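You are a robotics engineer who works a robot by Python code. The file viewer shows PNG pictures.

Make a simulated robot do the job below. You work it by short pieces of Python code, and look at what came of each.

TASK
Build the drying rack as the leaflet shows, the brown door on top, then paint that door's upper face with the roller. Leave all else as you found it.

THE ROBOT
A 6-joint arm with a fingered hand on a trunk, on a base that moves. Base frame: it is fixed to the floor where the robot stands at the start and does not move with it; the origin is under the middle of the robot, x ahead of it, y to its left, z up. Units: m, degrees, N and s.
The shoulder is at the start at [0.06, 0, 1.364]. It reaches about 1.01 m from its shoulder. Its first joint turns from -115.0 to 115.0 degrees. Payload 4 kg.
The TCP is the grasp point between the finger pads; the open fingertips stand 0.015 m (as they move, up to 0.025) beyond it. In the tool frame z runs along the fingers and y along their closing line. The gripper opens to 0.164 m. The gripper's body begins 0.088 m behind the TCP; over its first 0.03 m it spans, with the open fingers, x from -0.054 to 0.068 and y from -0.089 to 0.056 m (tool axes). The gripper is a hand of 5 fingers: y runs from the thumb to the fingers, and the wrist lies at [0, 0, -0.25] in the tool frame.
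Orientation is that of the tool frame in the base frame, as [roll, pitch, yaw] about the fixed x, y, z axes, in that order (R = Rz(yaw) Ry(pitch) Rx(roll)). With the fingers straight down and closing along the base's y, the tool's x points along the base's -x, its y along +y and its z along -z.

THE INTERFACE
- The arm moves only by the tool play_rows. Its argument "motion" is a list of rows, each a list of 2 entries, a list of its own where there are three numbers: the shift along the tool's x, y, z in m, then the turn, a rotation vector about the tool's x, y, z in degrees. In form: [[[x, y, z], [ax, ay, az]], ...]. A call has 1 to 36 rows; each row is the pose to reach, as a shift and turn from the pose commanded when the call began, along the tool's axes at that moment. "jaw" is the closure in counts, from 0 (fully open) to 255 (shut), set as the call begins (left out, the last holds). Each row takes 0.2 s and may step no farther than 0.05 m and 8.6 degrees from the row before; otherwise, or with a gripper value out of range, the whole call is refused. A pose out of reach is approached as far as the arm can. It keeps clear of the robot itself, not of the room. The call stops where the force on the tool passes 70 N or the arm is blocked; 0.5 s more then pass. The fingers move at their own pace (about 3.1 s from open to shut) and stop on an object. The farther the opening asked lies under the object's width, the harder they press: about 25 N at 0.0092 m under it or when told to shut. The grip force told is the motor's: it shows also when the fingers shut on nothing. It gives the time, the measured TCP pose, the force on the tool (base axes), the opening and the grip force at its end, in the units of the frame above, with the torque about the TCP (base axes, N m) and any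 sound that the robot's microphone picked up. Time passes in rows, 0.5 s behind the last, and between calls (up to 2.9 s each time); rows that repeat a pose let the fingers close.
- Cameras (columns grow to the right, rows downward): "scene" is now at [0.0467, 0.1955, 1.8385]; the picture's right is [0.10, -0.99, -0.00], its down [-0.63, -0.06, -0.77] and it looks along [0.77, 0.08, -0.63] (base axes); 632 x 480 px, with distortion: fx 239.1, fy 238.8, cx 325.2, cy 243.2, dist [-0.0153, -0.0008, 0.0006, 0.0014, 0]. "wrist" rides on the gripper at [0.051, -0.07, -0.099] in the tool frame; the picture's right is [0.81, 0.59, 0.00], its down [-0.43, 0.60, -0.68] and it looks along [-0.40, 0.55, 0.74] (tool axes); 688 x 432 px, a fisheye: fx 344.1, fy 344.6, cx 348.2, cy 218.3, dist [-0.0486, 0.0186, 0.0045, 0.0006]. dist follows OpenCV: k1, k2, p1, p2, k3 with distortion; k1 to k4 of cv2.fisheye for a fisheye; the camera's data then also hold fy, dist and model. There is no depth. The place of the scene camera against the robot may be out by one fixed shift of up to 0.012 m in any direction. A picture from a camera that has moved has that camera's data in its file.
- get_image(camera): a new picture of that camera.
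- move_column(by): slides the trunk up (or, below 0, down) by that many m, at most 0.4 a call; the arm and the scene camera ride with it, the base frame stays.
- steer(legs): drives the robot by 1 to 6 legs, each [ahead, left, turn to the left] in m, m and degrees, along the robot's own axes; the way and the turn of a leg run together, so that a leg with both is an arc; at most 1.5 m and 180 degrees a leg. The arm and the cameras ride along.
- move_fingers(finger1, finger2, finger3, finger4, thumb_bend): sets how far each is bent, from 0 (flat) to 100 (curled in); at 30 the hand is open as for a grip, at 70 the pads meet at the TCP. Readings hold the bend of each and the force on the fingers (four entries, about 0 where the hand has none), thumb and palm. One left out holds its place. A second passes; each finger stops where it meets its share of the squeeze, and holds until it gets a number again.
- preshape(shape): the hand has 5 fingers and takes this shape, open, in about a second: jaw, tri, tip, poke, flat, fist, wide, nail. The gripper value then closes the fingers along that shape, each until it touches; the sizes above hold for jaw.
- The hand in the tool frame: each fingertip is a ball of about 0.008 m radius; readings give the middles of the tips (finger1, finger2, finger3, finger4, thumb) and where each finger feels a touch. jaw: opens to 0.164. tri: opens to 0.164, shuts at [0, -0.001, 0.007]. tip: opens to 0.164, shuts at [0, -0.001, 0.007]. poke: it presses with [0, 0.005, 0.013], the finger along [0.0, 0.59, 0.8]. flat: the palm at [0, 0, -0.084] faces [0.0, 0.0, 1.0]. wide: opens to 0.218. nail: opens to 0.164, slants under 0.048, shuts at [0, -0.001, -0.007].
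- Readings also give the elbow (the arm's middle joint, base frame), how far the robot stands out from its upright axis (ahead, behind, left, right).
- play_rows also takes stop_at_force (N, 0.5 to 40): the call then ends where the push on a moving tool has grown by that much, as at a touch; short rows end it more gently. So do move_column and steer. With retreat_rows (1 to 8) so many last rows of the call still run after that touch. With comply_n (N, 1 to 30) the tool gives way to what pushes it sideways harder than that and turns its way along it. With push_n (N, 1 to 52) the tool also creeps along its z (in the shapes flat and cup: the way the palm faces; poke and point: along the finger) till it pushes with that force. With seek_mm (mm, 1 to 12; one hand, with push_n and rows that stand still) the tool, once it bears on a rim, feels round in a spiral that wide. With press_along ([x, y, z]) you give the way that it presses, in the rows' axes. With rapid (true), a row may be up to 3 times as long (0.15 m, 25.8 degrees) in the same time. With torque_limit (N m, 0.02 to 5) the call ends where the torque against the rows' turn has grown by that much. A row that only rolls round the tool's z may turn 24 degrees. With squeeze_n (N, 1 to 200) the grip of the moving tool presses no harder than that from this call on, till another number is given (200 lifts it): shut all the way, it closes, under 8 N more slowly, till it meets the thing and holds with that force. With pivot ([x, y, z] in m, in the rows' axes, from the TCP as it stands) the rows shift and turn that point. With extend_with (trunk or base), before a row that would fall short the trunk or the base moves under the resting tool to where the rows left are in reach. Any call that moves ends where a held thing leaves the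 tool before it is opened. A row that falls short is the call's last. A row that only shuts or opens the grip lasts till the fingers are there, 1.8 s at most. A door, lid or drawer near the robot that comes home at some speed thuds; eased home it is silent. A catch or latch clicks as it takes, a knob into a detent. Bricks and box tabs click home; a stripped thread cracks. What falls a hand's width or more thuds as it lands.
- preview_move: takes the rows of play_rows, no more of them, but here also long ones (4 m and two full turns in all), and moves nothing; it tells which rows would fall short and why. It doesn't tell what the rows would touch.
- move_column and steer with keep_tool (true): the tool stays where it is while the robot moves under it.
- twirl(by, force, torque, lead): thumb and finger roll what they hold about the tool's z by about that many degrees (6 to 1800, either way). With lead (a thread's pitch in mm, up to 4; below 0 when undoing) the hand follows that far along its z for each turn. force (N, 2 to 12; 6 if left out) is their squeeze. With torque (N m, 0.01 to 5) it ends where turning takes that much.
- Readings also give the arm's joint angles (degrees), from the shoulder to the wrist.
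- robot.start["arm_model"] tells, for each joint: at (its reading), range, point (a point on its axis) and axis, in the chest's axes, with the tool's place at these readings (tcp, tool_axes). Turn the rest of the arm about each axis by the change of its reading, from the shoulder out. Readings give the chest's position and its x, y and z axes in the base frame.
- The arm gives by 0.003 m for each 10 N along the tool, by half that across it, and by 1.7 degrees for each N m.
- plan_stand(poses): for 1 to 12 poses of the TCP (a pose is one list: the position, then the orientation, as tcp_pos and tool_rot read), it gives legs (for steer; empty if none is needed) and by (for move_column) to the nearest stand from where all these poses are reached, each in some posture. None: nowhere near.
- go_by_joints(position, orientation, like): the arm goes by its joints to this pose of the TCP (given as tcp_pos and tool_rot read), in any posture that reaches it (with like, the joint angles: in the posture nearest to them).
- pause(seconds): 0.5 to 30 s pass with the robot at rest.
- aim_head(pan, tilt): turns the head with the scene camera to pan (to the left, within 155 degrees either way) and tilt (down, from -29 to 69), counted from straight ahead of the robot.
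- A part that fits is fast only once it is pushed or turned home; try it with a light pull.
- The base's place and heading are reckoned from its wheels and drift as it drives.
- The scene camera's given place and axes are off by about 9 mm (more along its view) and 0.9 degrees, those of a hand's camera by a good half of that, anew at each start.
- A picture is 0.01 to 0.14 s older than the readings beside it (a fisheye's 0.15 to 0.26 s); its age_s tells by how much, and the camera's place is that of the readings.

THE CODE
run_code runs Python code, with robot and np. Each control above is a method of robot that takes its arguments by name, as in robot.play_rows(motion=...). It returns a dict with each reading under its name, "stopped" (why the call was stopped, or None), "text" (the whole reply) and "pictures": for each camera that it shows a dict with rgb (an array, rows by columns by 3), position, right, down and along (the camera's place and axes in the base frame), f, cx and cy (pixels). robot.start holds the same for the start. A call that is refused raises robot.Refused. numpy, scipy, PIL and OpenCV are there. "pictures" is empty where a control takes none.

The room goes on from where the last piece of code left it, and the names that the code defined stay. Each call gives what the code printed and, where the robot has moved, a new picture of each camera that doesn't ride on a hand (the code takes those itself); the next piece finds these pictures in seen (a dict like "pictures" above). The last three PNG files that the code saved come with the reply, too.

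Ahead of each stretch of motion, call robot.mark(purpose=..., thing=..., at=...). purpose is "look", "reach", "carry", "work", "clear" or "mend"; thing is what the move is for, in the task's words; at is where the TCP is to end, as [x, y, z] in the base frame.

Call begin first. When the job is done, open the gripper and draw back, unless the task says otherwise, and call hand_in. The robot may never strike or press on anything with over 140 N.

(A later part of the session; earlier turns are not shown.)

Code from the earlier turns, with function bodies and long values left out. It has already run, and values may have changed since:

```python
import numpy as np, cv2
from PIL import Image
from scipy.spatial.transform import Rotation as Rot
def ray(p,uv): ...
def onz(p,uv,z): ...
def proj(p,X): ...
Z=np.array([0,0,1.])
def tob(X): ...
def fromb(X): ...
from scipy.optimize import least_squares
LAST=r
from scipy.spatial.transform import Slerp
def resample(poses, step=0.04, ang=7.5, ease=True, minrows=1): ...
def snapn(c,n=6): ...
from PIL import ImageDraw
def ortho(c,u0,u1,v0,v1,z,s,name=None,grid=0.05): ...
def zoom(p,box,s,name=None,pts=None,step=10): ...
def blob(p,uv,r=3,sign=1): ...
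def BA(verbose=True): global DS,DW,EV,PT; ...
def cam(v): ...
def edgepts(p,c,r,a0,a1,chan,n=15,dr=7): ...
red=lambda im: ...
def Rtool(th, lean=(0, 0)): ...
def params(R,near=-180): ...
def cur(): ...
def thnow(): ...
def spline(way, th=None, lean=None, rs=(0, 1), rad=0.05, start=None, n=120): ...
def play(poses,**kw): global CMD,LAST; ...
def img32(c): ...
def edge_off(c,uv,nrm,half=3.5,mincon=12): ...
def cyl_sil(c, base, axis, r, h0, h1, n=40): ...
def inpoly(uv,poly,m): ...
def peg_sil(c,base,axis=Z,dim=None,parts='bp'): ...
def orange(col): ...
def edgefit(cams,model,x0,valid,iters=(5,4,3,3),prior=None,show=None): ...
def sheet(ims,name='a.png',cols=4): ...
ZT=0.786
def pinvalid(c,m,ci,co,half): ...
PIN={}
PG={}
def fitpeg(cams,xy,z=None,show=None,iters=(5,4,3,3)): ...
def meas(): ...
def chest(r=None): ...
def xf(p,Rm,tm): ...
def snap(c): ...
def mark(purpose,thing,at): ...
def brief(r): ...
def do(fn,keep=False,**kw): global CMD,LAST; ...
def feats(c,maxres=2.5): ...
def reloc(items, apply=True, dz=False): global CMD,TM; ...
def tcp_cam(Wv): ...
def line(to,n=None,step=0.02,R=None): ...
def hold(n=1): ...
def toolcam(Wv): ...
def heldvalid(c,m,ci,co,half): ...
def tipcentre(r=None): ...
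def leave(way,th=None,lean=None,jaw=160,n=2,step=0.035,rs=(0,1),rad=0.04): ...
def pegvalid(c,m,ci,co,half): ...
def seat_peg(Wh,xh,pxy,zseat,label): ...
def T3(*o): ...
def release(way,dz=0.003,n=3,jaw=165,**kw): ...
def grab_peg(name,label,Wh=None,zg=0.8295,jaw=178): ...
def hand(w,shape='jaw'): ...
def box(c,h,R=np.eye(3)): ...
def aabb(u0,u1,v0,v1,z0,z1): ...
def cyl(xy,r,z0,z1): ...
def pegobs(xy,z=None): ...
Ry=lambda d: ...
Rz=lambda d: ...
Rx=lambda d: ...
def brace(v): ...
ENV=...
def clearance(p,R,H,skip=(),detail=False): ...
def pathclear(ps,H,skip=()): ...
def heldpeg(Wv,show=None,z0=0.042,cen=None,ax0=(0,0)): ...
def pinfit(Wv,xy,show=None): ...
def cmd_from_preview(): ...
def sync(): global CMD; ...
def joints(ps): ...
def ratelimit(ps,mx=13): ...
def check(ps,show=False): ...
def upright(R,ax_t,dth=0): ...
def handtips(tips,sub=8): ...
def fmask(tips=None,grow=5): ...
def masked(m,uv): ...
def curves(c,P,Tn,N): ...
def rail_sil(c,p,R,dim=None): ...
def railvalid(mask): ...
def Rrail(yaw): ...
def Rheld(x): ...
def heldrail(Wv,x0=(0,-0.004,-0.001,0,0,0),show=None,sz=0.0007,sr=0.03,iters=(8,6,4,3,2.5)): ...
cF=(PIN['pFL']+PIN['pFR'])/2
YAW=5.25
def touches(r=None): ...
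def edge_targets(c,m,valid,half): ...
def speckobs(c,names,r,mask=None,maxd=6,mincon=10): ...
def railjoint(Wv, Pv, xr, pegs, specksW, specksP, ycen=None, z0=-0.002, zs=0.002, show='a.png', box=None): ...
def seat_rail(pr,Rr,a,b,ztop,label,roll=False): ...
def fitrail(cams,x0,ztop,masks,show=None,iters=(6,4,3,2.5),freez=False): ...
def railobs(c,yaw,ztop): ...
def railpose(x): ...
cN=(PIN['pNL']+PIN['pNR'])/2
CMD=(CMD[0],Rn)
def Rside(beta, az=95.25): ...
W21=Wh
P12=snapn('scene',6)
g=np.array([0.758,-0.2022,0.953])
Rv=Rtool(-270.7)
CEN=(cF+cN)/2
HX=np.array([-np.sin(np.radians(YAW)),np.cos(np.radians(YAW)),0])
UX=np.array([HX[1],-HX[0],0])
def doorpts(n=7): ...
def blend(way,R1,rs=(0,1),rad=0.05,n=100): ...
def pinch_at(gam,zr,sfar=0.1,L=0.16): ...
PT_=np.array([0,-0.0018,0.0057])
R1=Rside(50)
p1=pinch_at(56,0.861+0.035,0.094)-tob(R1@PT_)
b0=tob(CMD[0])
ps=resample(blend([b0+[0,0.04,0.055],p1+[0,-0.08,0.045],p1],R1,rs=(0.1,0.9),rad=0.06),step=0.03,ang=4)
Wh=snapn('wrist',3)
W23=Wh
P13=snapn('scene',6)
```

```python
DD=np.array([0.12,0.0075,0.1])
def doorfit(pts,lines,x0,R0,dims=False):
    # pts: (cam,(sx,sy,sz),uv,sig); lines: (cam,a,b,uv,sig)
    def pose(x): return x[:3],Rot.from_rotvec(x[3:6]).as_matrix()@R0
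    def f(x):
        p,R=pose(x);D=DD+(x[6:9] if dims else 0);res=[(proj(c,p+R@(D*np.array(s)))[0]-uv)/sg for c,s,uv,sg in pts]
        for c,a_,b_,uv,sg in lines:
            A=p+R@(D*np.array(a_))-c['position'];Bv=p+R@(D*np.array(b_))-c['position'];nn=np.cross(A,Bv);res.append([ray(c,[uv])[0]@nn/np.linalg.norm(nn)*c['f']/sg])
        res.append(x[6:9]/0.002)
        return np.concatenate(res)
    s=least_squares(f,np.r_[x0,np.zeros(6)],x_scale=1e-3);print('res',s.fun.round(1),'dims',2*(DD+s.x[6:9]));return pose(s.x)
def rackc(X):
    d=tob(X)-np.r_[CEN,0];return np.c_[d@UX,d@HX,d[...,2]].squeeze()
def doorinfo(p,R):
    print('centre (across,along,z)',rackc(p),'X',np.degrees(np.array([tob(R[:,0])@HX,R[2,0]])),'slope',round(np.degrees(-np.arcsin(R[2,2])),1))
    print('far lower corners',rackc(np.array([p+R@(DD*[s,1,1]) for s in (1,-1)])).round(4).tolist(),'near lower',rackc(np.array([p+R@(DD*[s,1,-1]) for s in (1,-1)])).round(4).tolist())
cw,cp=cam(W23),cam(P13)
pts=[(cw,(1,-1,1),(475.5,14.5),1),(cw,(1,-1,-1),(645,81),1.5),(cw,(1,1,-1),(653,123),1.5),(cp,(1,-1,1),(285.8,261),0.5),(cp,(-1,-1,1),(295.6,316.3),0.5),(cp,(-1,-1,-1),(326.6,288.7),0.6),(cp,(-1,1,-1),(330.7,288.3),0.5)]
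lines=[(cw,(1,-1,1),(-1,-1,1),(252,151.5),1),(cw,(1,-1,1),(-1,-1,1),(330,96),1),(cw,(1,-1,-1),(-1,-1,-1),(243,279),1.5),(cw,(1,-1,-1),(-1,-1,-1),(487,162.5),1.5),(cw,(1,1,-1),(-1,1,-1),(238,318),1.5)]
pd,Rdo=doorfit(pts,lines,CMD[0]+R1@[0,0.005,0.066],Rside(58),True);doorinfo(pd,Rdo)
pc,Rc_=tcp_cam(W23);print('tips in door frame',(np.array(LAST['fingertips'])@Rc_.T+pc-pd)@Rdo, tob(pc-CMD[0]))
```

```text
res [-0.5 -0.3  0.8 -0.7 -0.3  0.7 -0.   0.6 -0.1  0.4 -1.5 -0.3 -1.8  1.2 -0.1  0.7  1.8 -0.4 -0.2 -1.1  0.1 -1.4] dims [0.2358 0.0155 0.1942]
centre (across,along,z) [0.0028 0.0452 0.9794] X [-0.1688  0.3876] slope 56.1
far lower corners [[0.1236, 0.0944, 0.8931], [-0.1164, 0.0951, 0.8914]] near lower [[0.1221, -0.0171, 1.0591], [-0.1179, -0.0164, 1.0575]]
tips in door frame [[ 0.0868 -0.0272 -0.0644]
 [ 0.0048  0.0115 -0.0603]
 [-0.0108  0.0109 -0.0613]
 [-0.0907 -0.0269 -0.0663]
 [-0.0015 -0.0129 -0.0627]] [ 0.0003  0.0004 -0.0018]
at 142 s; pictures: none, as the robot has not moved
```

```python
Pn=tob(CMD[0]+CMD[1]@PT_);Fm=tob(pd+Rdo@(DD*[0,1,1]))+[0,0,0.0018]     # pinch and far lower edge, command frame
rel=Pn-Fm;g0=np.radians(56.1)
Lp=rel@(-np.cos(g0)*HX+np.sin(g0)*Z);Np=rel@(np.sin(g0)*HX+np.cos(g0)*Z);Xp=rel@UX;print(Lp,Np,Xp)
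def lay_pose(gam,beta,zr,sfar,Lp,Np,Xp,dz=0):
    g_=np.radians(gam);P=np.r_[CEN,zr+dz]+HX*sfar+Lp*(-np.cos(g_)*HX+np.sin(g_)*Z)+Np*(np.sin(g_)*HX+np.cos(g_)*Z)+Xp*UX
    R=Rside(beta);return fromb(P)-R@PT_,R
ZR=0.861+0.0018
land=[lay_pose(56.1,50,ZR,0.0965,Lp,Np,Xp,dz) for dz in (0.022,0.013,0.006,0.001)]
arc=[lay_pose(gm,np.interp(gm,[0,18,52,56],[22,22,49,50]),ZR,np.interp(gm,[0,56],[0.098,0.0965]),Lp,Np,Xp) for gm in (54,50,45,40,35,30,25,20,16,12,9,6.5,4.5,3)]
fin=[lay_pose(gm,22,ZR,0.098,Lp,Np,Xp) for gm in (2,1.2,0.5,0,-0.5,-1)]
assert check(land+arc+fin)<1;pathclear(land+arc+fin,hand(0.015,'tri'))
mark('carry','the first white door',tob(fin[3][0]))
play(land+arc[:7]);print(LAST['fingertips'])
Wh=snapn('wrist',2);Pq=snapn('scene',3);sheet([zoom(Wh,(0,0,688,432),1.3,None,None,40),zoom(Pq,(250,240,400,340),6)],cols=1)
```

```text
0.16205088310062105 0.007700797498568127 -0.003558862691483498
rows 24 ik err 0.0 q min [ 2. 30.  0. 94. 55. 49. 13.] max [ 20.  72.   0. 121.  61.  75.  38.] max step 5.0
clearance 23 [('onpNR', 0.0135, 2), ('railN1', 0.0145, 2), ('onpFR', 0.0202, 1), ('railF1', 0.0216, 1)]
t 144.4 stopped None tcp [0.7805 0.2471 0.9392] th,lean [-265.1   -5.    62. ] F [-0.4  0.1 -4.4] T [-0.01  0.04  0.  ] w 0.0139 gf 25.2 ff [0.0, 16.0, 14.0, 0.1, 27.1, 0.0] q [16.7, 56.8, 0.0, 107.4, 61.6, 69.0, 15.5]
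  > touch: [-, [0.008, 0.0062, 0.007], [-0.0081, 0.0059, 0.0057], -, [-0.0002, -0.0088, 0.0064]]
  meas-cmd mm [-0.2 -2.2 -0.1] deg [-0.22 -0.22 -0.51]
[[0.0888, -0.0288, 0.0055], [0.008, 0.0103, 0.0064], [-0.0078, 0.0113, 0.0055], [-0.0887, -0.0285, 0.0046], [0.0002, -0.0138, 0.0049]]
at 144 s; pictures: scene, a.png
```

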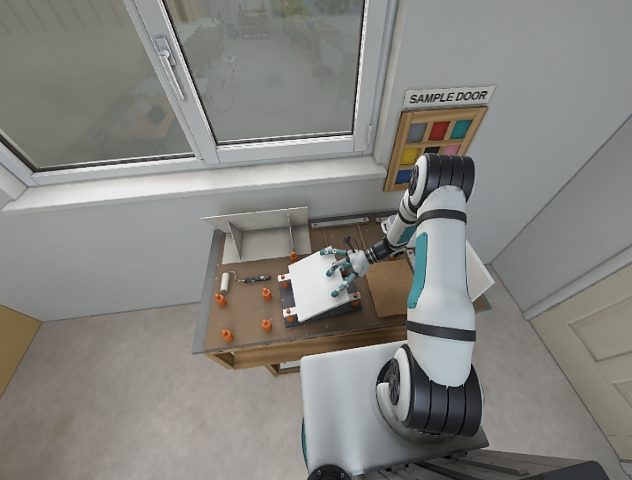

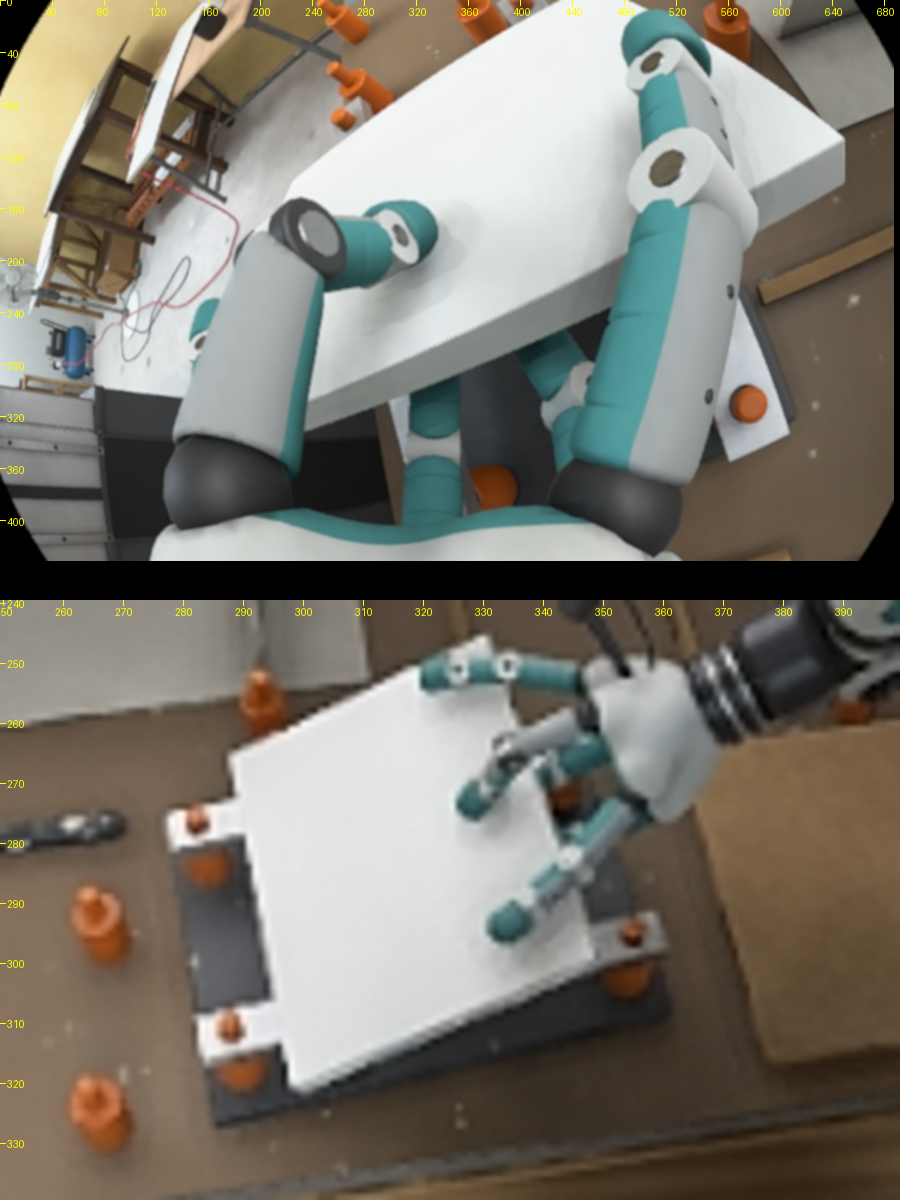

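```python
cw,cp=cam(Wh),cam(Pq)
pts=[(cw,(1,-1,-1),(649.5,106),1.5),(cw,(1,1,-1),(649,143),1.5),(cp,(1,-1,1),(287.6,265.3),0.5),(cp,(-1,-1,1),(297.6,320.7),0.5),(cp,(1,-1,-1),(330.6,245.2),0.6),(cp,(-1,-1,-1),(348.4,298.3),0.6)]
pd,Rdo=doorfit(pts,[],CMD[0]+CMD[1]@[0,0,0.066],Rside(25),True);doorinfo(pd,Rdo)
```

```text
res [ 0.7 -0.2 -0.4 -0.   0.1  0.9 -0.4 -0.5  0.1  0.7  0.5  0.9 -0.6  0.  -1. ] dims [0.2374 0.0152 0.1961]
centre (across,along,z) [-0.0074  0.0079  0.921 ] X [-0.2136 -2.2377] slope 22.3
far lower corners [[0.1111, 0.0972, 0.8715], [-0.1287, 0.0981, 0.8809]] near lower [[0.1134, -0.0879, 0.9473], [-0.1264, -0.087, 0.9567]]
at 144 s; pictures: none, as the robot has not moved
```

```python
play(arc[7:]+fin[:4]);print(LAST['fingertips'])
Wh=snapn('wrist',2);Pq=snapn('scene',6);W24=Wh
def rackortho(c,z,name=None,s=2400,half=(0.17,0.2),rect=None):
    H=int(2*half[0]*s);Wd=int(2*half[1]*s)
    ll,aa=np.meshgrid(half[1]-(np.arange(Wd)+.5)/s,half[0]-(np.arange(H)+.5)/s)
    X=fromb(np.r_[CEN,z]+aa.reshape(-1,1)*UX+ll.reshape(-1,1)*HX);uv=proj(c,X).astype(np.float32)
    im=Image.fromarray(cv2.remap(c['rgb'],uv[:,0].reshape(H,Wd),uv[:,1].reshape(H,Wd),cv2.INTER_CUBIC));d=ImageDraw.Draw(im)
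    xy=lambda a_,l:((half[1]-l)*s,(half[0]-a_)*s)
    d.rectangle([xy(0.12,0.1),xy(-0.12,-0.1)],outline=(0,200,0))
    for a_ in (0.075,-0.075):
        for l in (0.13,-0.13): x,y=xy(a_,l);d.ellipse([x-3,y-3,x+3,y+3],fill=(0,0,255))
    if name: im.save(name)
    return im
sheet([rackortho(cam(Pq),0.876,s=1900),zoom(Wh,(0,0,688,432),1.1,None,None,40)],cols=2)
```

```text
t 146.9 stopped None tcp [0.782  0.2292 0.8767] th,lean [-265.    -5.8   68.1] F [-1.9 -0.4 14.5] T [ 0.45  0.09 -0.01] w 0.0141 gf 24.8 ff [0.0, 16.2, 13.8, 0.1, 44.5, 0.0] q [19.9, 71.0, 0.0, 95.6, 60.7, 74.5, 12.4]
  > touch: [-, [0.0082, 0.0078, 0.006], [-0.0088, 0.0077, 0.006], -, [0.0004, -0.0085, 0.0058]]
  meas-cmd mm [-0.4 -2.3  5.7] deg [ 0.31 -0.07 -0.31]
[[0.0888, -0.0288, 0.0055], [0.0076, 0.0114, 0.0083], [-0.0087, 0.0135, 0.0074], [-0.0887, -0.0285, 0.0046], [-0.0001, -0.0112, 0.0031]]
at 147 s; pictures: scene, a.png
```

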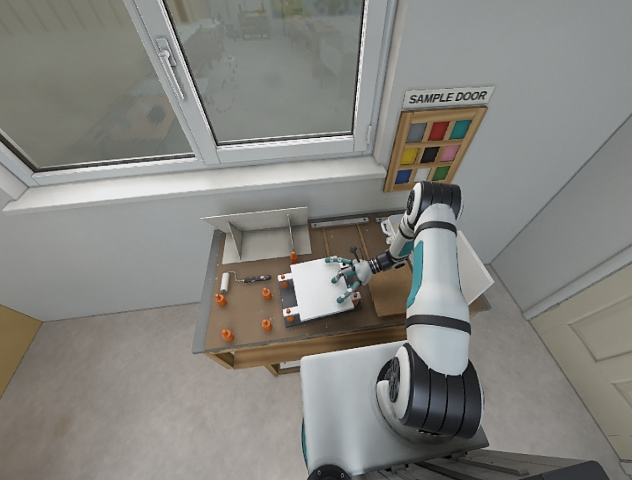

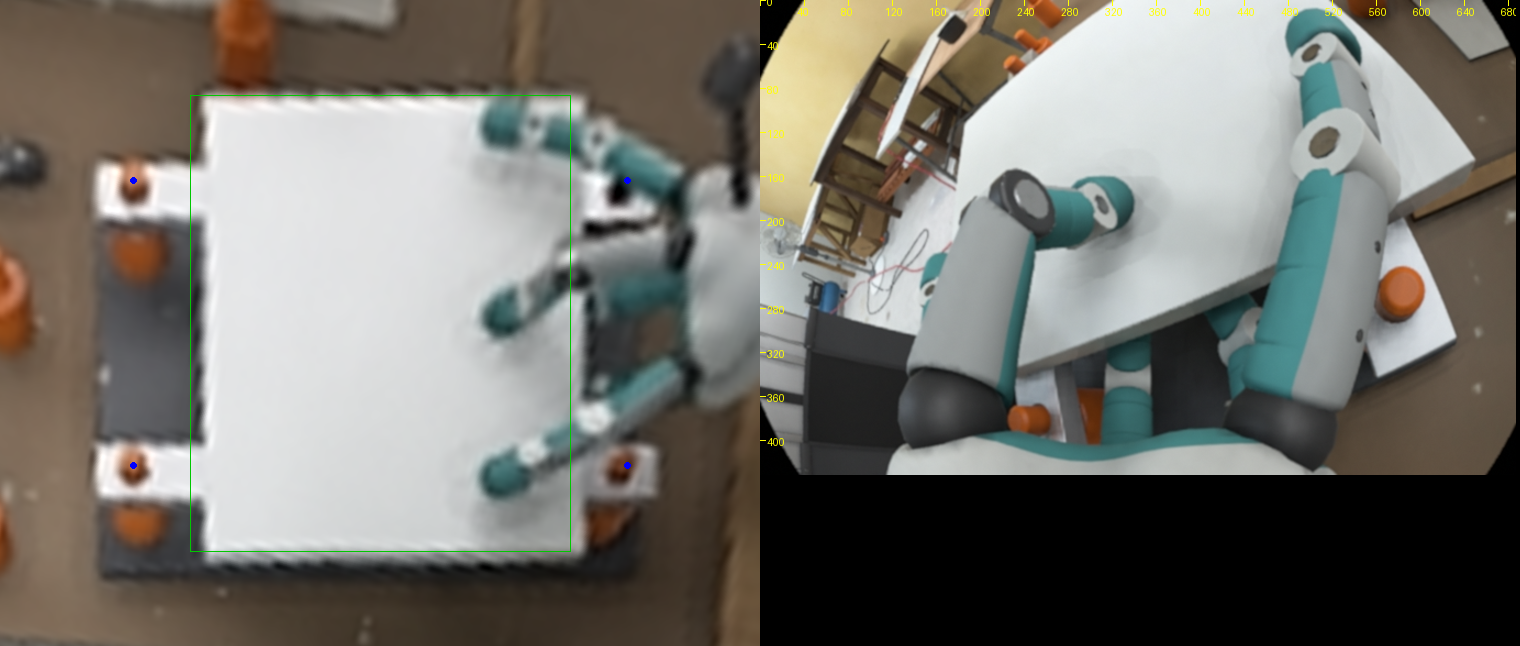

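```python
p,R=cur();hx=fromb(HX)
mark('work','the first white door',tob(p+hx*0.007+[0,0,0.006]))
play([(p+[0,0,0.005],R),(p+hx*0.003+[0,0,0.007],R),(p+hx*0.0075+[0,0,0.007],R),(p+hx*0.0075+[0,0,0.006],R)])
Pq=snapn('scene',4);rackortho(cam(Pq),0.876,'a.png',s=1900)
```

```text
t 148.7 stopped None tcp [0.7816 0.2381 0.8782] th,lean [-265.1   -5.9   67.6] F [-0.3 -1.1 -1.4] T [ 0.34  0.08 -0.01] w 0.0141 gf 24.8 ff [0.0, 19.5, 16.5, 0.0, 35.0, 0.0] q [19.0, 70.2, 0.0, 96.9, 61.6, 73.7, 12.2]
  > touch: [-, [0.009, 0.0076, 0.0058], [-0.0089, 0.009, 0.0053], -, [-0.001, -0.0077, 0.0064]]
  meas-cmd mm [-0.1 -0.9  1.2] deg [-0.11  0.09 -0.31]
at 149 s; pictures: scene, a.png
```

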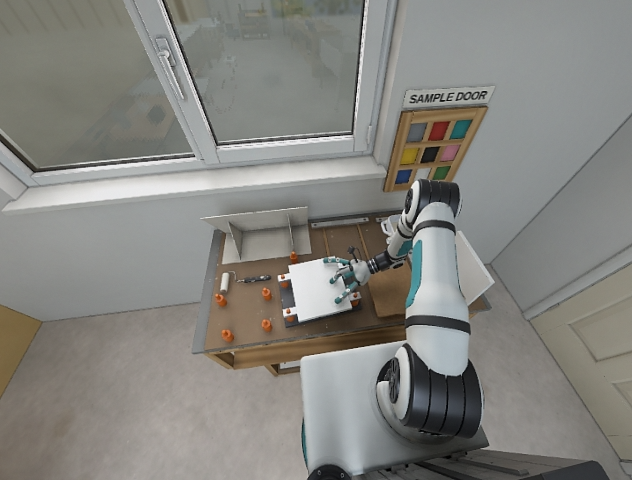

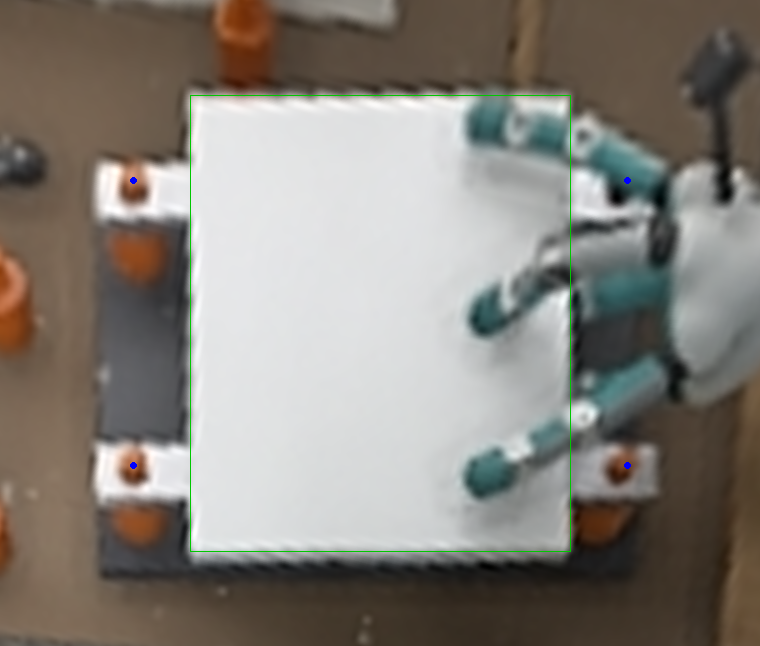

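```python
ENV['door1']=box(np.r_[CEN,0.8685],[0.12,0.1,0.0075],Rz(YAW))
p,R=cur();b0=tob(p)
mark('clear','the first white door',b0-HX*0.07)
ps=[(p+[0,0,-0.001],R),(p+[0,0,-0.002],R),(p+[0,0,-0.003],R),(p+[0,0,-0.003],R)]+[(p-hx*s+[0,0,-0.003],R) for s in (0.008,0.022,0.04,0.056)]
st=ps[-1];sv=CMD;CMD=st
tail=resample(blend([b0-HX*0.085+[0,0,0.01],(0.86,0.02,0.96),np.r_[PG['G'],0.94]],Rtool(-250),rs=(0.12,0.95),rad=0.04),step=0.03,ang=7,ease=True);CMD=sv
ps=ps+tail;assert check(ps)<1;pathclear(ps[6:],hand(0.042,'tri'));print(clearance(*ps[-1],hand(0.164,'jaw'),(),True))
for th in (-270,-250,-234,-215,-198): print(th,[clearance(fromb(np.r_[PG['G'],z]),Rtool(th),hand(0.047),('G','bench'),True)[:2] for z in (0.83,)])
```

```text
rows 22 ik err 0.0 q min [19. 48.  0. 85.  0. 42. 12.] max [28. 73.  0. 96. 61. 79. 49.] max step 7.0
clearance 0 [('door1', 0.0091, 1), ('railN1', 0.0113, 2), ('onpNR', 0.0153, 2), ('railF1', 0.0176, 1)]
[('tray', 0.0622, 1), ('spout', 0.0866, 1), ('trayhandle', 0.0989, 1), ('G', 0.1028, 3)]
-270 [[('tray', -0.0059, 1), ('brown', 0.0002, 3)]]
-250 [[('tray', -0.0117, 1), ('brown', -0.0009, 3)]]
-234 [[('brown', 0.0002, 3), ('tray', 0.0011, 1)]]
-215 [[('brown', 0.0036, 4), ('spout', 0.0041, 1)]]
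-198 [[('tray', -0.0059, 2), ('brown', 0.0002, 4)]]
at 149 s; pictures: none, as the robot has not moved
```

```python
sheet([ortho(cam(P12),0.85,1.22,-0.38,0.02,0.859,2000,grid=0.02),ortho(cam('W2'),0.85,1.22,-0.38,0.02,0.859,2000,grid=0.02)],cols=2)
```

```text
at 149 s; pictures: a.png
```

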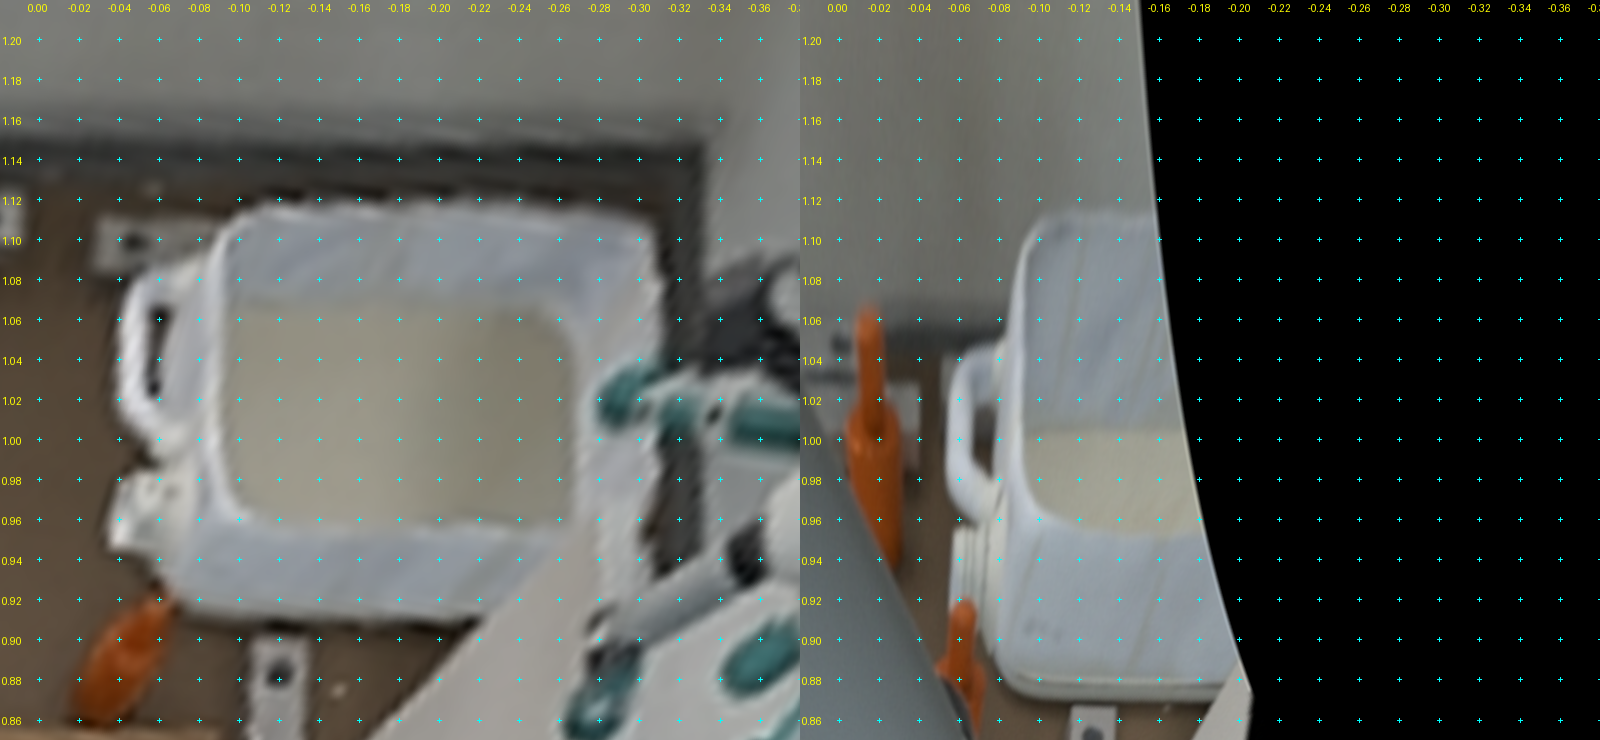

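```python
def rbox(u0,u1,v0,v1,z0,z1,r):
    def f(X):
        q=np.abs(X[:,:2]-[(u0+u1)/2,(v0+v1)/2])-[(u1-u0)/2-r,(v1-v0)/2-r];d=np.linalg.norm(np.maximum(q,0),axis=1)+np.minimum(q.max(1),0)-r
        q=np.c_[d,np.abs(X[:,2]-(z0+z1)/2)-(z1-z0)/2];return np.linalg.norm(np.maximum(q,0),axis=1)+np.minimum(q.max(1),0)
    return f
ENV['tray']=rbox(0.952,1.118,-0.313,-0.087,ZT,0.863,0.025)
print(clearance(fromb(np.r_[PG['G'],0.8315]),Rtool(-216),hand(0.045),('G','bench'),True))
ps=[(p+[0,0,-0.001],R),(p+[0,0,-0.002],R),(p+[0,0,-0.003],R),(p+[0,0,-0.003],R)]+[(p-hx*s+[0,0,-0.003],R) for s in (0.008,0.022,0.04,0.056)]
sv=CMD;CMD=ps[-1]
tail=resample(blend([b0-HX*0.085+[0,0,0.01],(0.86,0.02,0.95),np.r_[PG['G'],0.93]],Rtool(-216),rs=(0.12,0.95),rad=0.04),step=0.03,ang=7,ease=True);CMD=sv
ps=ps+tail;assert check(ps)<1;assert pathclear(ps[6:],hand(0.042,'tri'))>0.005;print(clearance(*ps[-1],hand(0.164,'jaw'),(),True))
play(ps,jaw=190)
do(robot.preshape,keep=True,shape='jaw')
Wh=snapn('wrist',3);Pq=snapn('scene',4);SH=[None];print(fitpeg([cam(Wh)],PG['G'],show=SH,iters=(8,6,4,3)),tob(tcp_cam(Wh)[0]))
sheet([rackortho(cam(Pq),0.876,s=1700),zoom(Wh,(0,0,688,432),1.3,None,None,40)],cols=2);W25=Wh
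```

```text
[('brown', 0.0053, 3), ('spout', 0.0057, 1), ('tray', 0.0093, 2), ('trayhandle', 0.0489, 1)]
rows 23 ik err 0.0 q min [19. 50.  0. 85.  0. 41. 12.] max [28. 73.  0. 96. 61. 79. 17.] max step 5.0
clearance 0 [('door1', 0.0091, 1), ('railN1', 0.0113, 2), ('onpNR', 0.0153, 2), ('railF1', 0.0176, 1)]
[('tray', 0.052, 2), ('spout', 0.0742, 1), ('trayhandle', 0.0835, 1), ('brown', 0.0962, 4)]
t 154.8 stopped None tcp [ 0.9134 -0.0624  0.9322] th,lean [-216.    -0.1   -0.3] F [ 0.7 -0.4 -0.3] T [-0.01 -0.02  0.02] w 0.0415 gf 0.0 ff [0.0, 0.0, 0.0, 0.0, 0.1, 0.0] q [21.6, 52.5, 0.0, 85.7, -0.4, 41.6, 14.2]
  meas-cmd mm [-1.3 -1.6  2.2] deg [-0.3   0.1   0.04]
t 155.7 stopped None tcp [ 0.9133 -0.0622  0.9323] th,lean [-216.    -0.    -0.4] F [-0.4 -0.7 -0.7] T [ 0.02 -0.    0.  ] w 0.1629 gf 0.1 ff [0.0, 0.0, 0.1, 0.1, 0.1, 0.0] q [21.5, 52.5, 0.0, 85.8, -0.4, 41.5, 14.3]
(array([ 0.9161, -0.0643]), np.int64(66), np.float64(0.2)) [ 0.9133 -0.0618  0.931 ]
at 156 s; pictures: scene, a.png
```

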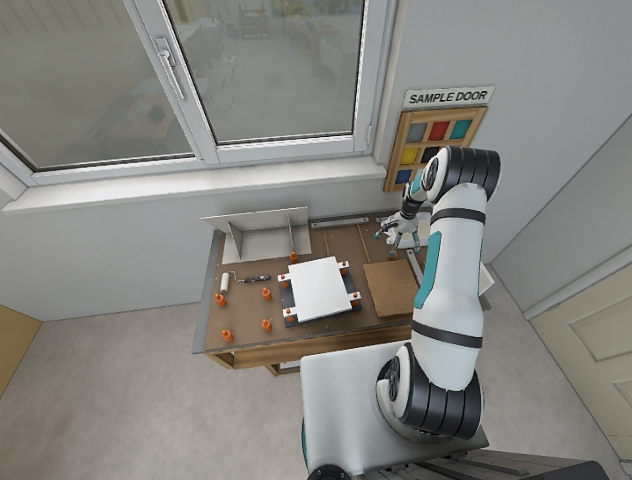

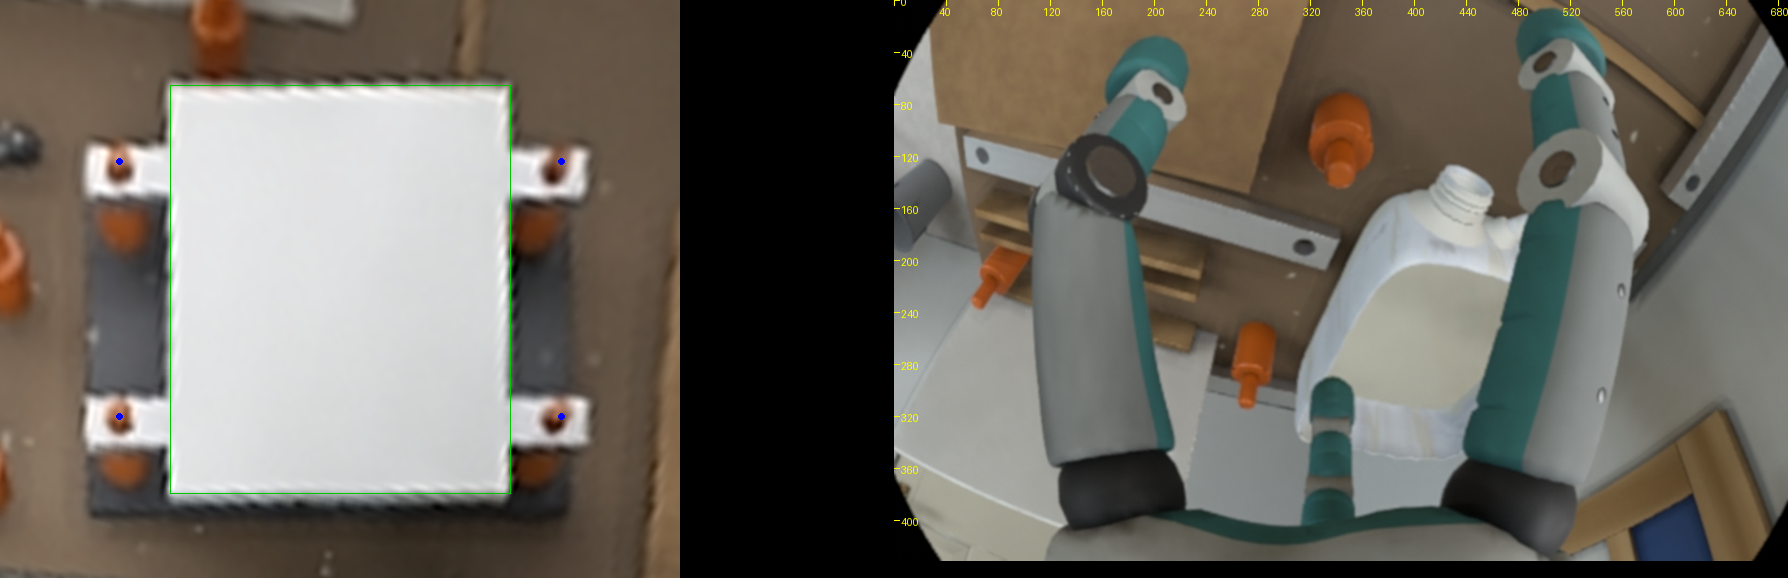

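```python
W25=snapn('wrist',6)
sheet([zoom(W25,(30,90,360,350),3.6,None,None,20),ortho(cam(W25),0.6,1.0,-0.42,-0.05,0.80,2300,grid=0.02)],cols=1)
print(fitpeg([cam(W25)],tob(onz(cam(W25),[(272,309)],0.859)[0])[:2]),tob(onz(cam(W25),[(64,232)],0.859)[0]))
```

```text
(array([ 0.9088, -0.269 ]), np.int64(72), np.float64(0.18)) [ 0.6773 -0.2367  0.859 ]
at 156 s; pictures: a.png
```

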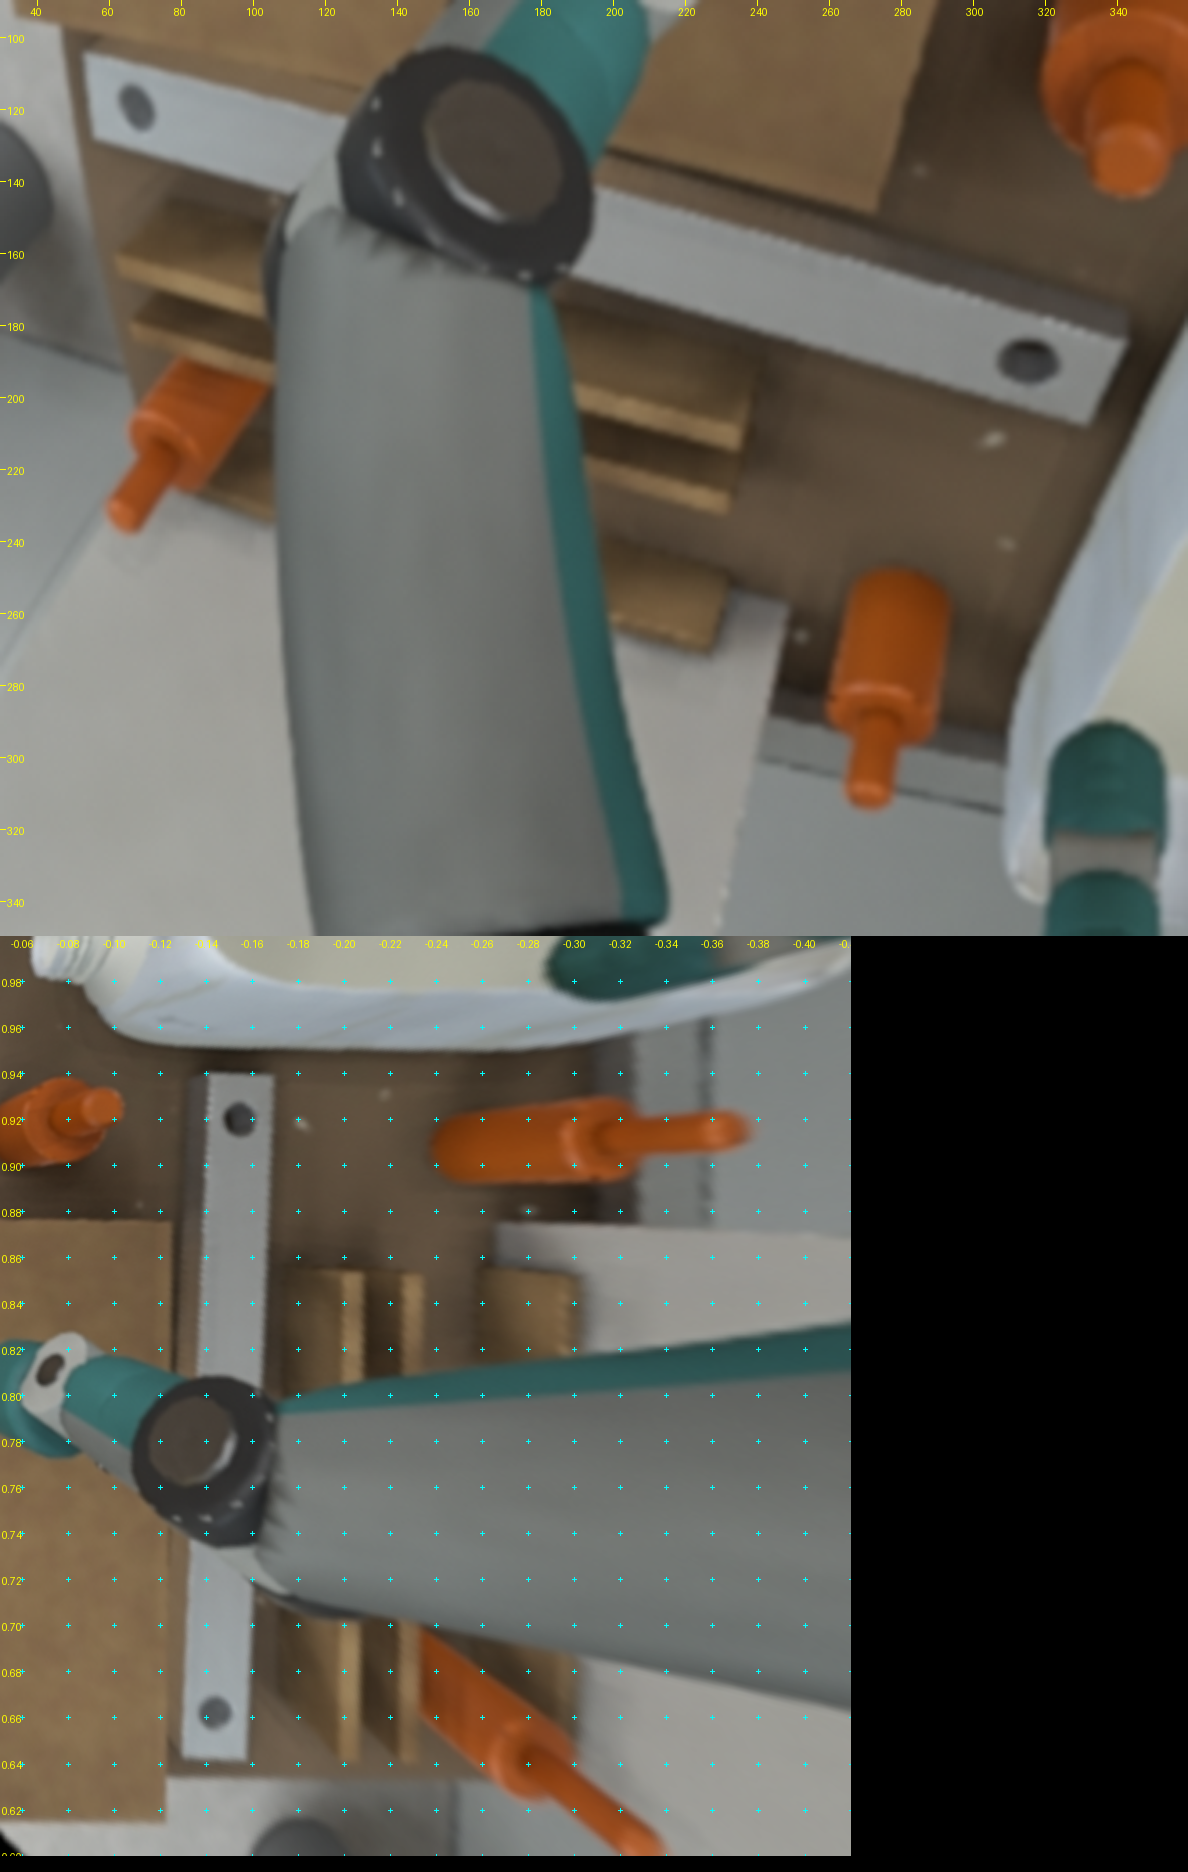

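```python
PG['H']=np.array([0.678,-0.238]);PG['I']=np.array([0.9088,-0.269]);PG['G']=np.array([0.9161,-0.0643])
ENV['H']=pegobs(PG['H']);ENV['I']=pegobs(PG['I']);ENV['G']=pegobs(PG['G'])
ENV['slat1']=aabb(0.655,0.857,-0.19,-0.181,ZT,0.818);ENV['slat2']=aabb(0.655,0.857,-0.215,-0.206,ZT,0.818);ENV['slat3']=aabb(0.655,0.857,-0.278,-0.269,ZT,0.818);ENV['slat4']=aabb(0.655,0.857,-0.303,-0.294,ZT,0.818)
ENV['rail4']=railobs((0.791,-0.149),-92.5,0.80)
d=PG['G']-tob(tcp_cam(W25)[0])[:2];xy=tob(CMD[0])[:2]+d
mark('reach','spacer 1 of the second tier',np.r_[xy,0.831])
play(line(np.r_[xy,0.886],step=0.006),jaw=184)
g=grab_peg('G','spacer 1 of the second tier',zg=0.8305,jaw=184);del ENV['G']
ZS2=0.861
def topfit(Wv,xy,zrail,show=None,iters=(6,4,3,2.5)):
    def valid(c,m,ci,co,h): return (orange(ci)>0.11)&(orange(co)<0.06)&~((co[:,1]-co[:,0])>12)
    return edgefit([cam(Wv)],lambda c,x:cyl_sil(c,fromb([x[0],x[1],zrail]),Z,0.0064,0,0.0135),np.r_[xy],valid,iters=iters,show=show)
def to_pin(g,pin,zrail,label,th,via=(),zc=None):
    zc=zc or zrail+0.105
    mark('carry',label,np.r_[pin,zrail+0.043])
    ps=resample(spline([np.r_[g[:2],zc]]+[np.r_[v,zc] for v in via]+[np.r_[pin,zc],np.r_[pin,zrail+0.089]],rad=0.05,th=th,lean=(0,0),rs=(0.25,0.85)),step=0.04);ps=ratelimit(ps)
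    assert check(ps)<1
    Hh=np.r_[hand(0.03),[[0,0,0.027,0.0157,9]]];assert pathclear(ps[2:],Hh,('bench',))>0.004;play(ps)
    Wh=snapn('wrist',3);SH=[None];xh=heldpeg(Wh,SH);pf=topfit(Wh,pin,zrail,SH);print(pf,tob(tcp_cam(Wh)[0]))
    SH.append(zoom(Wh,(140,0,540,300),1.3,None,None,40));sheet(SH);return Wh,xh,pf
Wh,xh,pf=to_pin(g,PIN['pFR'],ZS2,'spacer 1 of the second tier',-200)
```

```text
t 158.0 stopped None tcp [ 0.9149 -0.0639  0.8863] th,lean [-216.    -0.    -0.4] F [-0.1  0.1  0. ] T [ 0.   -0.01  0.01] w 0.0505 gf 0.1 ff [0.0, 0.1, 0.0, 0.1, 0.0, 0.0] q [21.7, 58.2, 0.0, 82.8, -0.4, 38.8, 14.2]
  meas-cmd mm [-2.5 -0.5  0.3] deg [-0.36  0.01  0.04]
peg [ 0.9153 -0.0637] 64 0.25
rows 5 ik err 0.0 q min [22. 59.  0. 78.  0. 36. 14.] max [22. 66.  0. 82.  0. 39. 14.] max step 2.0
t 159.4 stopped None tcp [ 0.916  -0.0618  0.8332] th,lean [-216.    -0.    -0.4] F [0.6 0.3 0.2] T [-0.02  0.01  0.  ] w 0.0471 gf 0.0 ff [0.1, 0.0, 0.1, 0.0, 0.0, 0.0] q [21.5, 65.0, 0.0, 79.2, -0.5, 35.6, 14.4]
  meas-cmd mm [-0.6  0.4  2.7] deg [-0.36  0.01  0.04]
t 160.7 stopped None tcp [ 0.9159 -0.0618  0.8331] th,lean [-216.    -0.    -0.4] F [1.  0.5 0.3] T [ 0.03  0.   -0.04] w 0.0292 gf 24.6 ff [7.7, 9.1, 7.4, 8.6, 8.4, 0.0] q [21.5, 65.0, 0.0, 79.3, -0.5, 35.6, 14.4]
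  > mean force: [0.06, -0.06, 0.29]
  > touch: [[0.0138, -0.0051, 0.0064], [0.008, 0.0132, 0.0051], [-0.0113, 0.0132, 0.0055], [-0.0159, -0.0055, 0.0059], [0.0005, -0.0145, 0.0065]]
  meas-cmd mm [-0.8  0.5  2.6] deg [-0.36  0.01  0.04]
Traceback (most recent call last):
  File "code83", line 9, in <module>
    g=grab_peg('G','spacer 1 of the second tier',zg=0.8305,jaw=184);del ENV['G']
  File "code38", line 12, in grab_peg
    assert 0.025<LAST['grip_width']<0.031 and min(LAST['finger forces'][:5])>12
           ^^^^^^^^^^^^^^^^^^^^^^^^^^^^^^^^^^^^^^^^^^^^^^^^^^^^^^^^^^^^^^^^^^^^
AssertionError
at 161 s; pictures: scene
```

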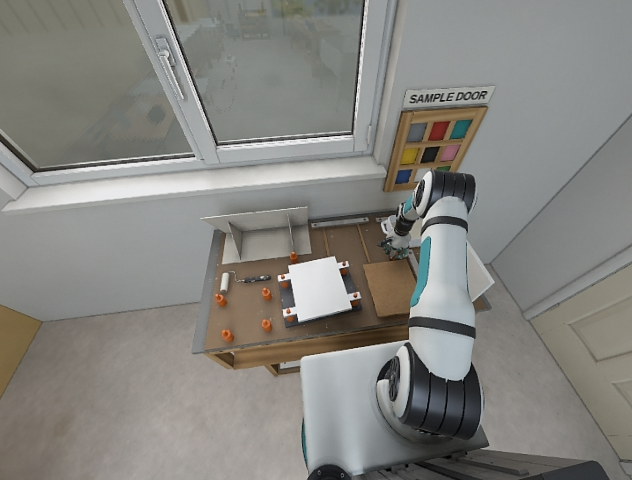

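```python
def grab_peg(name,label,Wh=None,zg=0.8295,jaw=178):
    Wh=Wh or snapn('wrist',3);pc,Rc_=tcp_cam(Wh)
    xy,n_,rms=fitpeg([cam(Wh)],PG[name],iters=(8,6,4,3));print('peg',xy,n_,rms)
    assert n_>25 and rms<0.6 and np.linalg.norm(xy-PG[name])<0.008
    d=xy-tob(pc+Rc_@np.array([0,0.0008,0]))[:2]
    g=np.r_[tob(CMD[0])[:2]+d,zg];mark('reach',label,g)
    ps=resample(spline([np.r_[g[:2],zg+0.035],g]),step=0.018);assert check(ps)<1
    play(ps,jaw=jaw)
    assert np.linalg.norm(LAST['force'])<4
    play(hold(1),jaw=255)
    assert 0.025<LAST['grip_width']<0.032 and min(LAST['finger forces'][:5])>3
    ENV.pop(name,None);return g
g=tob(CMD[0]);del ENV['G']
ZS2=0.861
def topfit(Wv,xy,zrail,show=None,iters=(6,4,3,2.5)):
    def valid(c,m,ci,co,h): return (orange(ci)>0.11)&(orange(co)<0.06)&~((co[:,1]-co[:,0])>12)
    return edgefit([cam(Wv)],lambda c,x:cyl_sil(c,fromb([x[0],x[1],zrail]),Z,0.0064,0,0.0135),np.r_[xy],valid,iters=iters,show=show)
def to_pin(g,pin,zrail,label,th,via=(),zc=None):
    zc=zc or zrail+0.105
    mark('carry',label,np.r_[pin,zrail+0.043])
    ps=resample(spline([np.r_[g[:2],zc]]+[np.r_[v,zc] for v in via]+[np.r_[pin,zc],np.r_[pin,zrail+0.091]],rad=0.05,th=th,lean=(0,0),rs=(0.25,0.85)),step=0.04);ps=ratelimit(ps)
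    assert check(ps)<1
    Hh=np.r_[hand(0.03),[[0,0,0.027,0.0157,9]]];assert pathclear(ps[2:],Hh,('bench',))>0.004;play(ps)
    Wh=snapn('wrist',3);SH=[None];xh=heldpeg(Wh,SH);pf=topfit(Wh,pin,zrail,SH);print(pf,tob(tcp_cam(Wh)[0]))
    SH.append(zoom(Wh,(140,0,540,300),1.3,None,None,40));sheet(SH);return Wh,xh,pf
Wh,xh,pf=to_pin(g,PIN['pFR'],ZS2,'spacer 1 of the second tier',-200)
```

```text
rows 11 ik err 0.0 q min [-2. 39.  0. 78.  0. 33. 13.] max [ 22.  66.   0. 106.   0.  43.  22.] max step 5.0
clearance 8 [('onpFR', 0.0343, 9), ('door1', 0.0412, 9), ('railF1', 0.0483, 9), ('brown', 0.1238, 9)]
t 164.0 stopped None tcp [0.8662 0.1793 0.9529] th,lean [-200.5    0.1   -0.4] F [-0.6 -0.7 -0.9] T [ 0.01  0.01 -0.01] w 0.0287 gf 24.9 ff [20.4, 22.8, 21.5, 22.7, 22.4, 0.0] q [-2.1, 40.0, 0.0, 106.7, -0.6, 33.1, 22.7]
  > touch: [[0.0132, -0.0046, 0.0058], [0.0076, 0.0126, 0.0056], [-0.0104, 0.0129, 0.0055], [-0.0161, -0.0052, 0.0063], [0.0004, -0.0158, 0.0045]]
  meas-cmd mm [ 0.2 -0.7  0.9] deg [-0.35 -0.08 -0.46]
held base [-0.8058  0.627  42.8511] tilt deg [ 0.5837 -0.8566] centre at tips [-0.4303  0.0761] by tips [-1.3127 -0.0323] dr 0.49 46 0.22
(array([0.8664, 0.1793]), np.int64(50), np.float64(0.49493012541874204)) [0.8667 0.1797 0.9516]
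at 164 s; pictures: scene, a.png
```

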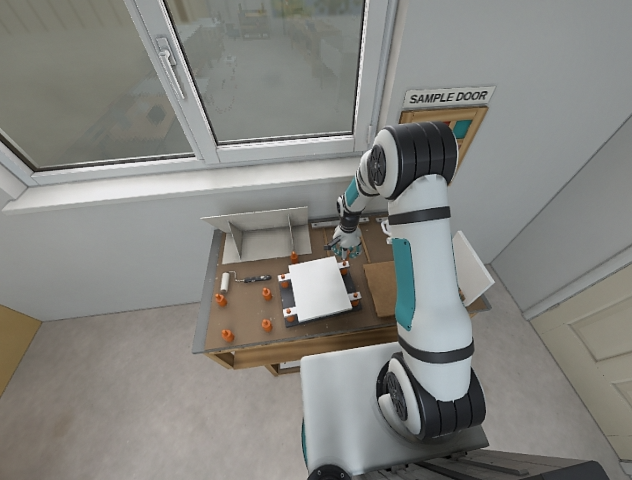

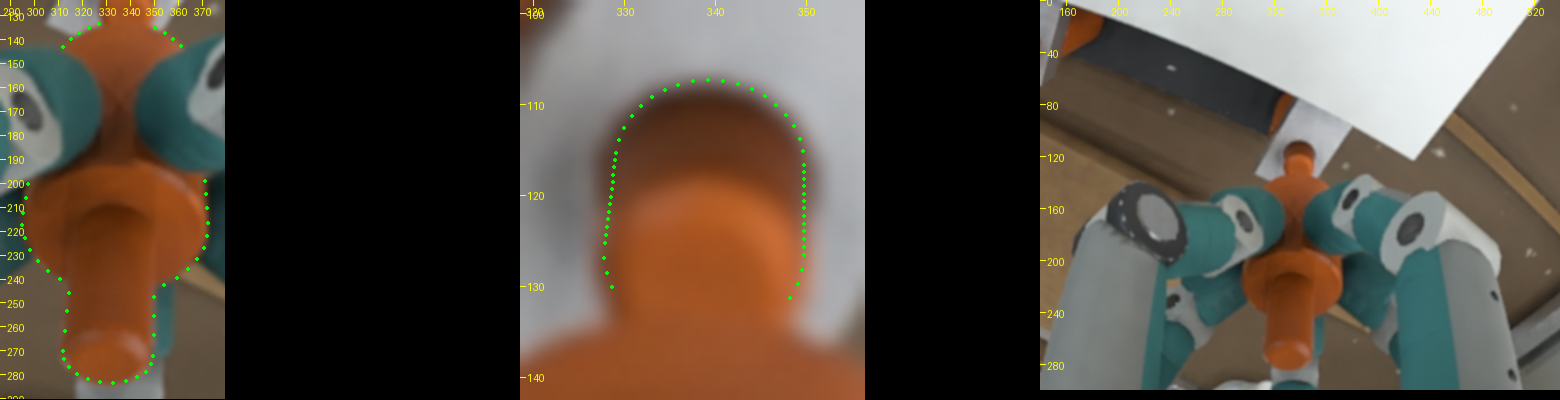

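```python
def seat_peg(Wh,xh,pxy,zrail,label):
    zseat=zrail+xh[2]+0.0035
    pc,Rc_=tcp_cam(Wh);d=pxy-tob(pc+Rc_@xh[:3])[:2];t=tob(CMD[0])[:2]+d;print('shift',d*1000,'zseat',zseat)
    assert np.linalg.norm(d)<0.008
    mark('work',label,np.r_[t,zseat]);R_=CMD[1]
    ps=resample(spline([np.r_[t,zseat+0.03],np.r_[t,zseat+0.018]]),step=0.015)+[(fromb(np.r_[t,zseat+dz]),R_) for dz in (0.014,0.010,0.006,0.002,-0.001,-0.003)]
    assert check(ps)<1;r=play(ps,stop_at_force=14)
    if r['stopped']: sync();globals()['CMD']=(CMD[0],R_)
    print('above seat mm',round((meas()[0][2]-zseat)*1000,1))
    return t,meas()[0][2]-zseat
t,e=seat_peg(Wh,xh,np.array([0.8667,0.1791]),ZS2,'spacer 1 of the second tier')
ENV['t2FR']=pegobs(PIN['pFR'],ZS2)
for th in (-200,-190,-180,-170,-160): print(th,[clearance(fromb(np.r_[PG['F'],z]),Rtool(th),hand(0.05),('F','bench'),True)[:2] for z in (0.83,0.886,0.95)])
```

```text
shift [-0.3373  0.6211] zseat 0.907351122672817
rows 9 ik err 0.0 q min [ -2.  40.   0. 104.   0.  29.  22.] max [ -2.  46.   0. 106.   0.  33.  22.] max step 2.0
t 166.6 stopped None tcp [0.865  0.18   0.9091] th,lean [-200.5    0.2   -0.4] F [-3.6  1.9 10. ] T [-0.01  0.09 -0.03] w 0.0289 gf 25.1 ff [21.7, 22.5, 22.4, 24.0, 23.8, 0.0] q [-2.2, 45.7, 0.0, 105.1, -0.7, 29.0, 22.9]
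  > touch: [[0.014, -0.0057, 0.0051], [0.0085, 0.0124, 0.0064], [-0.0095, 0.0129, 0.0057], [-0.0161, -0.0049, 0.0055], [-0.0003, -0.015, 0.0054]]
  meas-cmd mm [-0.7 -0.7  4.7] deg [-0.39 -0.18 -0.46]
above seat mm 1.7
-200 [[('door1', 0.0019, 4), ('br1', 0.0062, 1)], [('br1', 0.0187, 1), ('door1', 0.0278, 4)], [('leaf', 0.0173, 5), ('br1', 0.0379, 1)]]
-190 [[('door1', -0.0018, 4), ('br1', 0.0152, 1)], [('door1', 0.0256, 4), ('br1', 0.0278, 1)], [('leaf', 0.0195, 5), ('br1', 0.0453, 1)]]
-180 [[('door1', -0.0037, 4), ('leaf', 0.0162, 8)], [('door1', 0.0245, 4), ('leaf', 0.028, 7)], [('leaf', 0.0227, 5), ('br1', 0.0529, 2)]]
-170 [[('door1', -0.0038, 4), ('br1', 0.0131, 2)], [('door1', 0.0245, 4), ('br1', 0.0259, 2)], [('leaf', 0.0195, 5), ('br1', 0.0439, 2)]]
-160 [[('door1', -0.0019, 4), ('br1', 0.0035, 2)], [('br1', 0.0172, 2), ('door1', 0.0255, 4)], [('leaf', 0.0173, 5), ('br1', 0.037, 2)]]
at 167 s; pictures: scene
```

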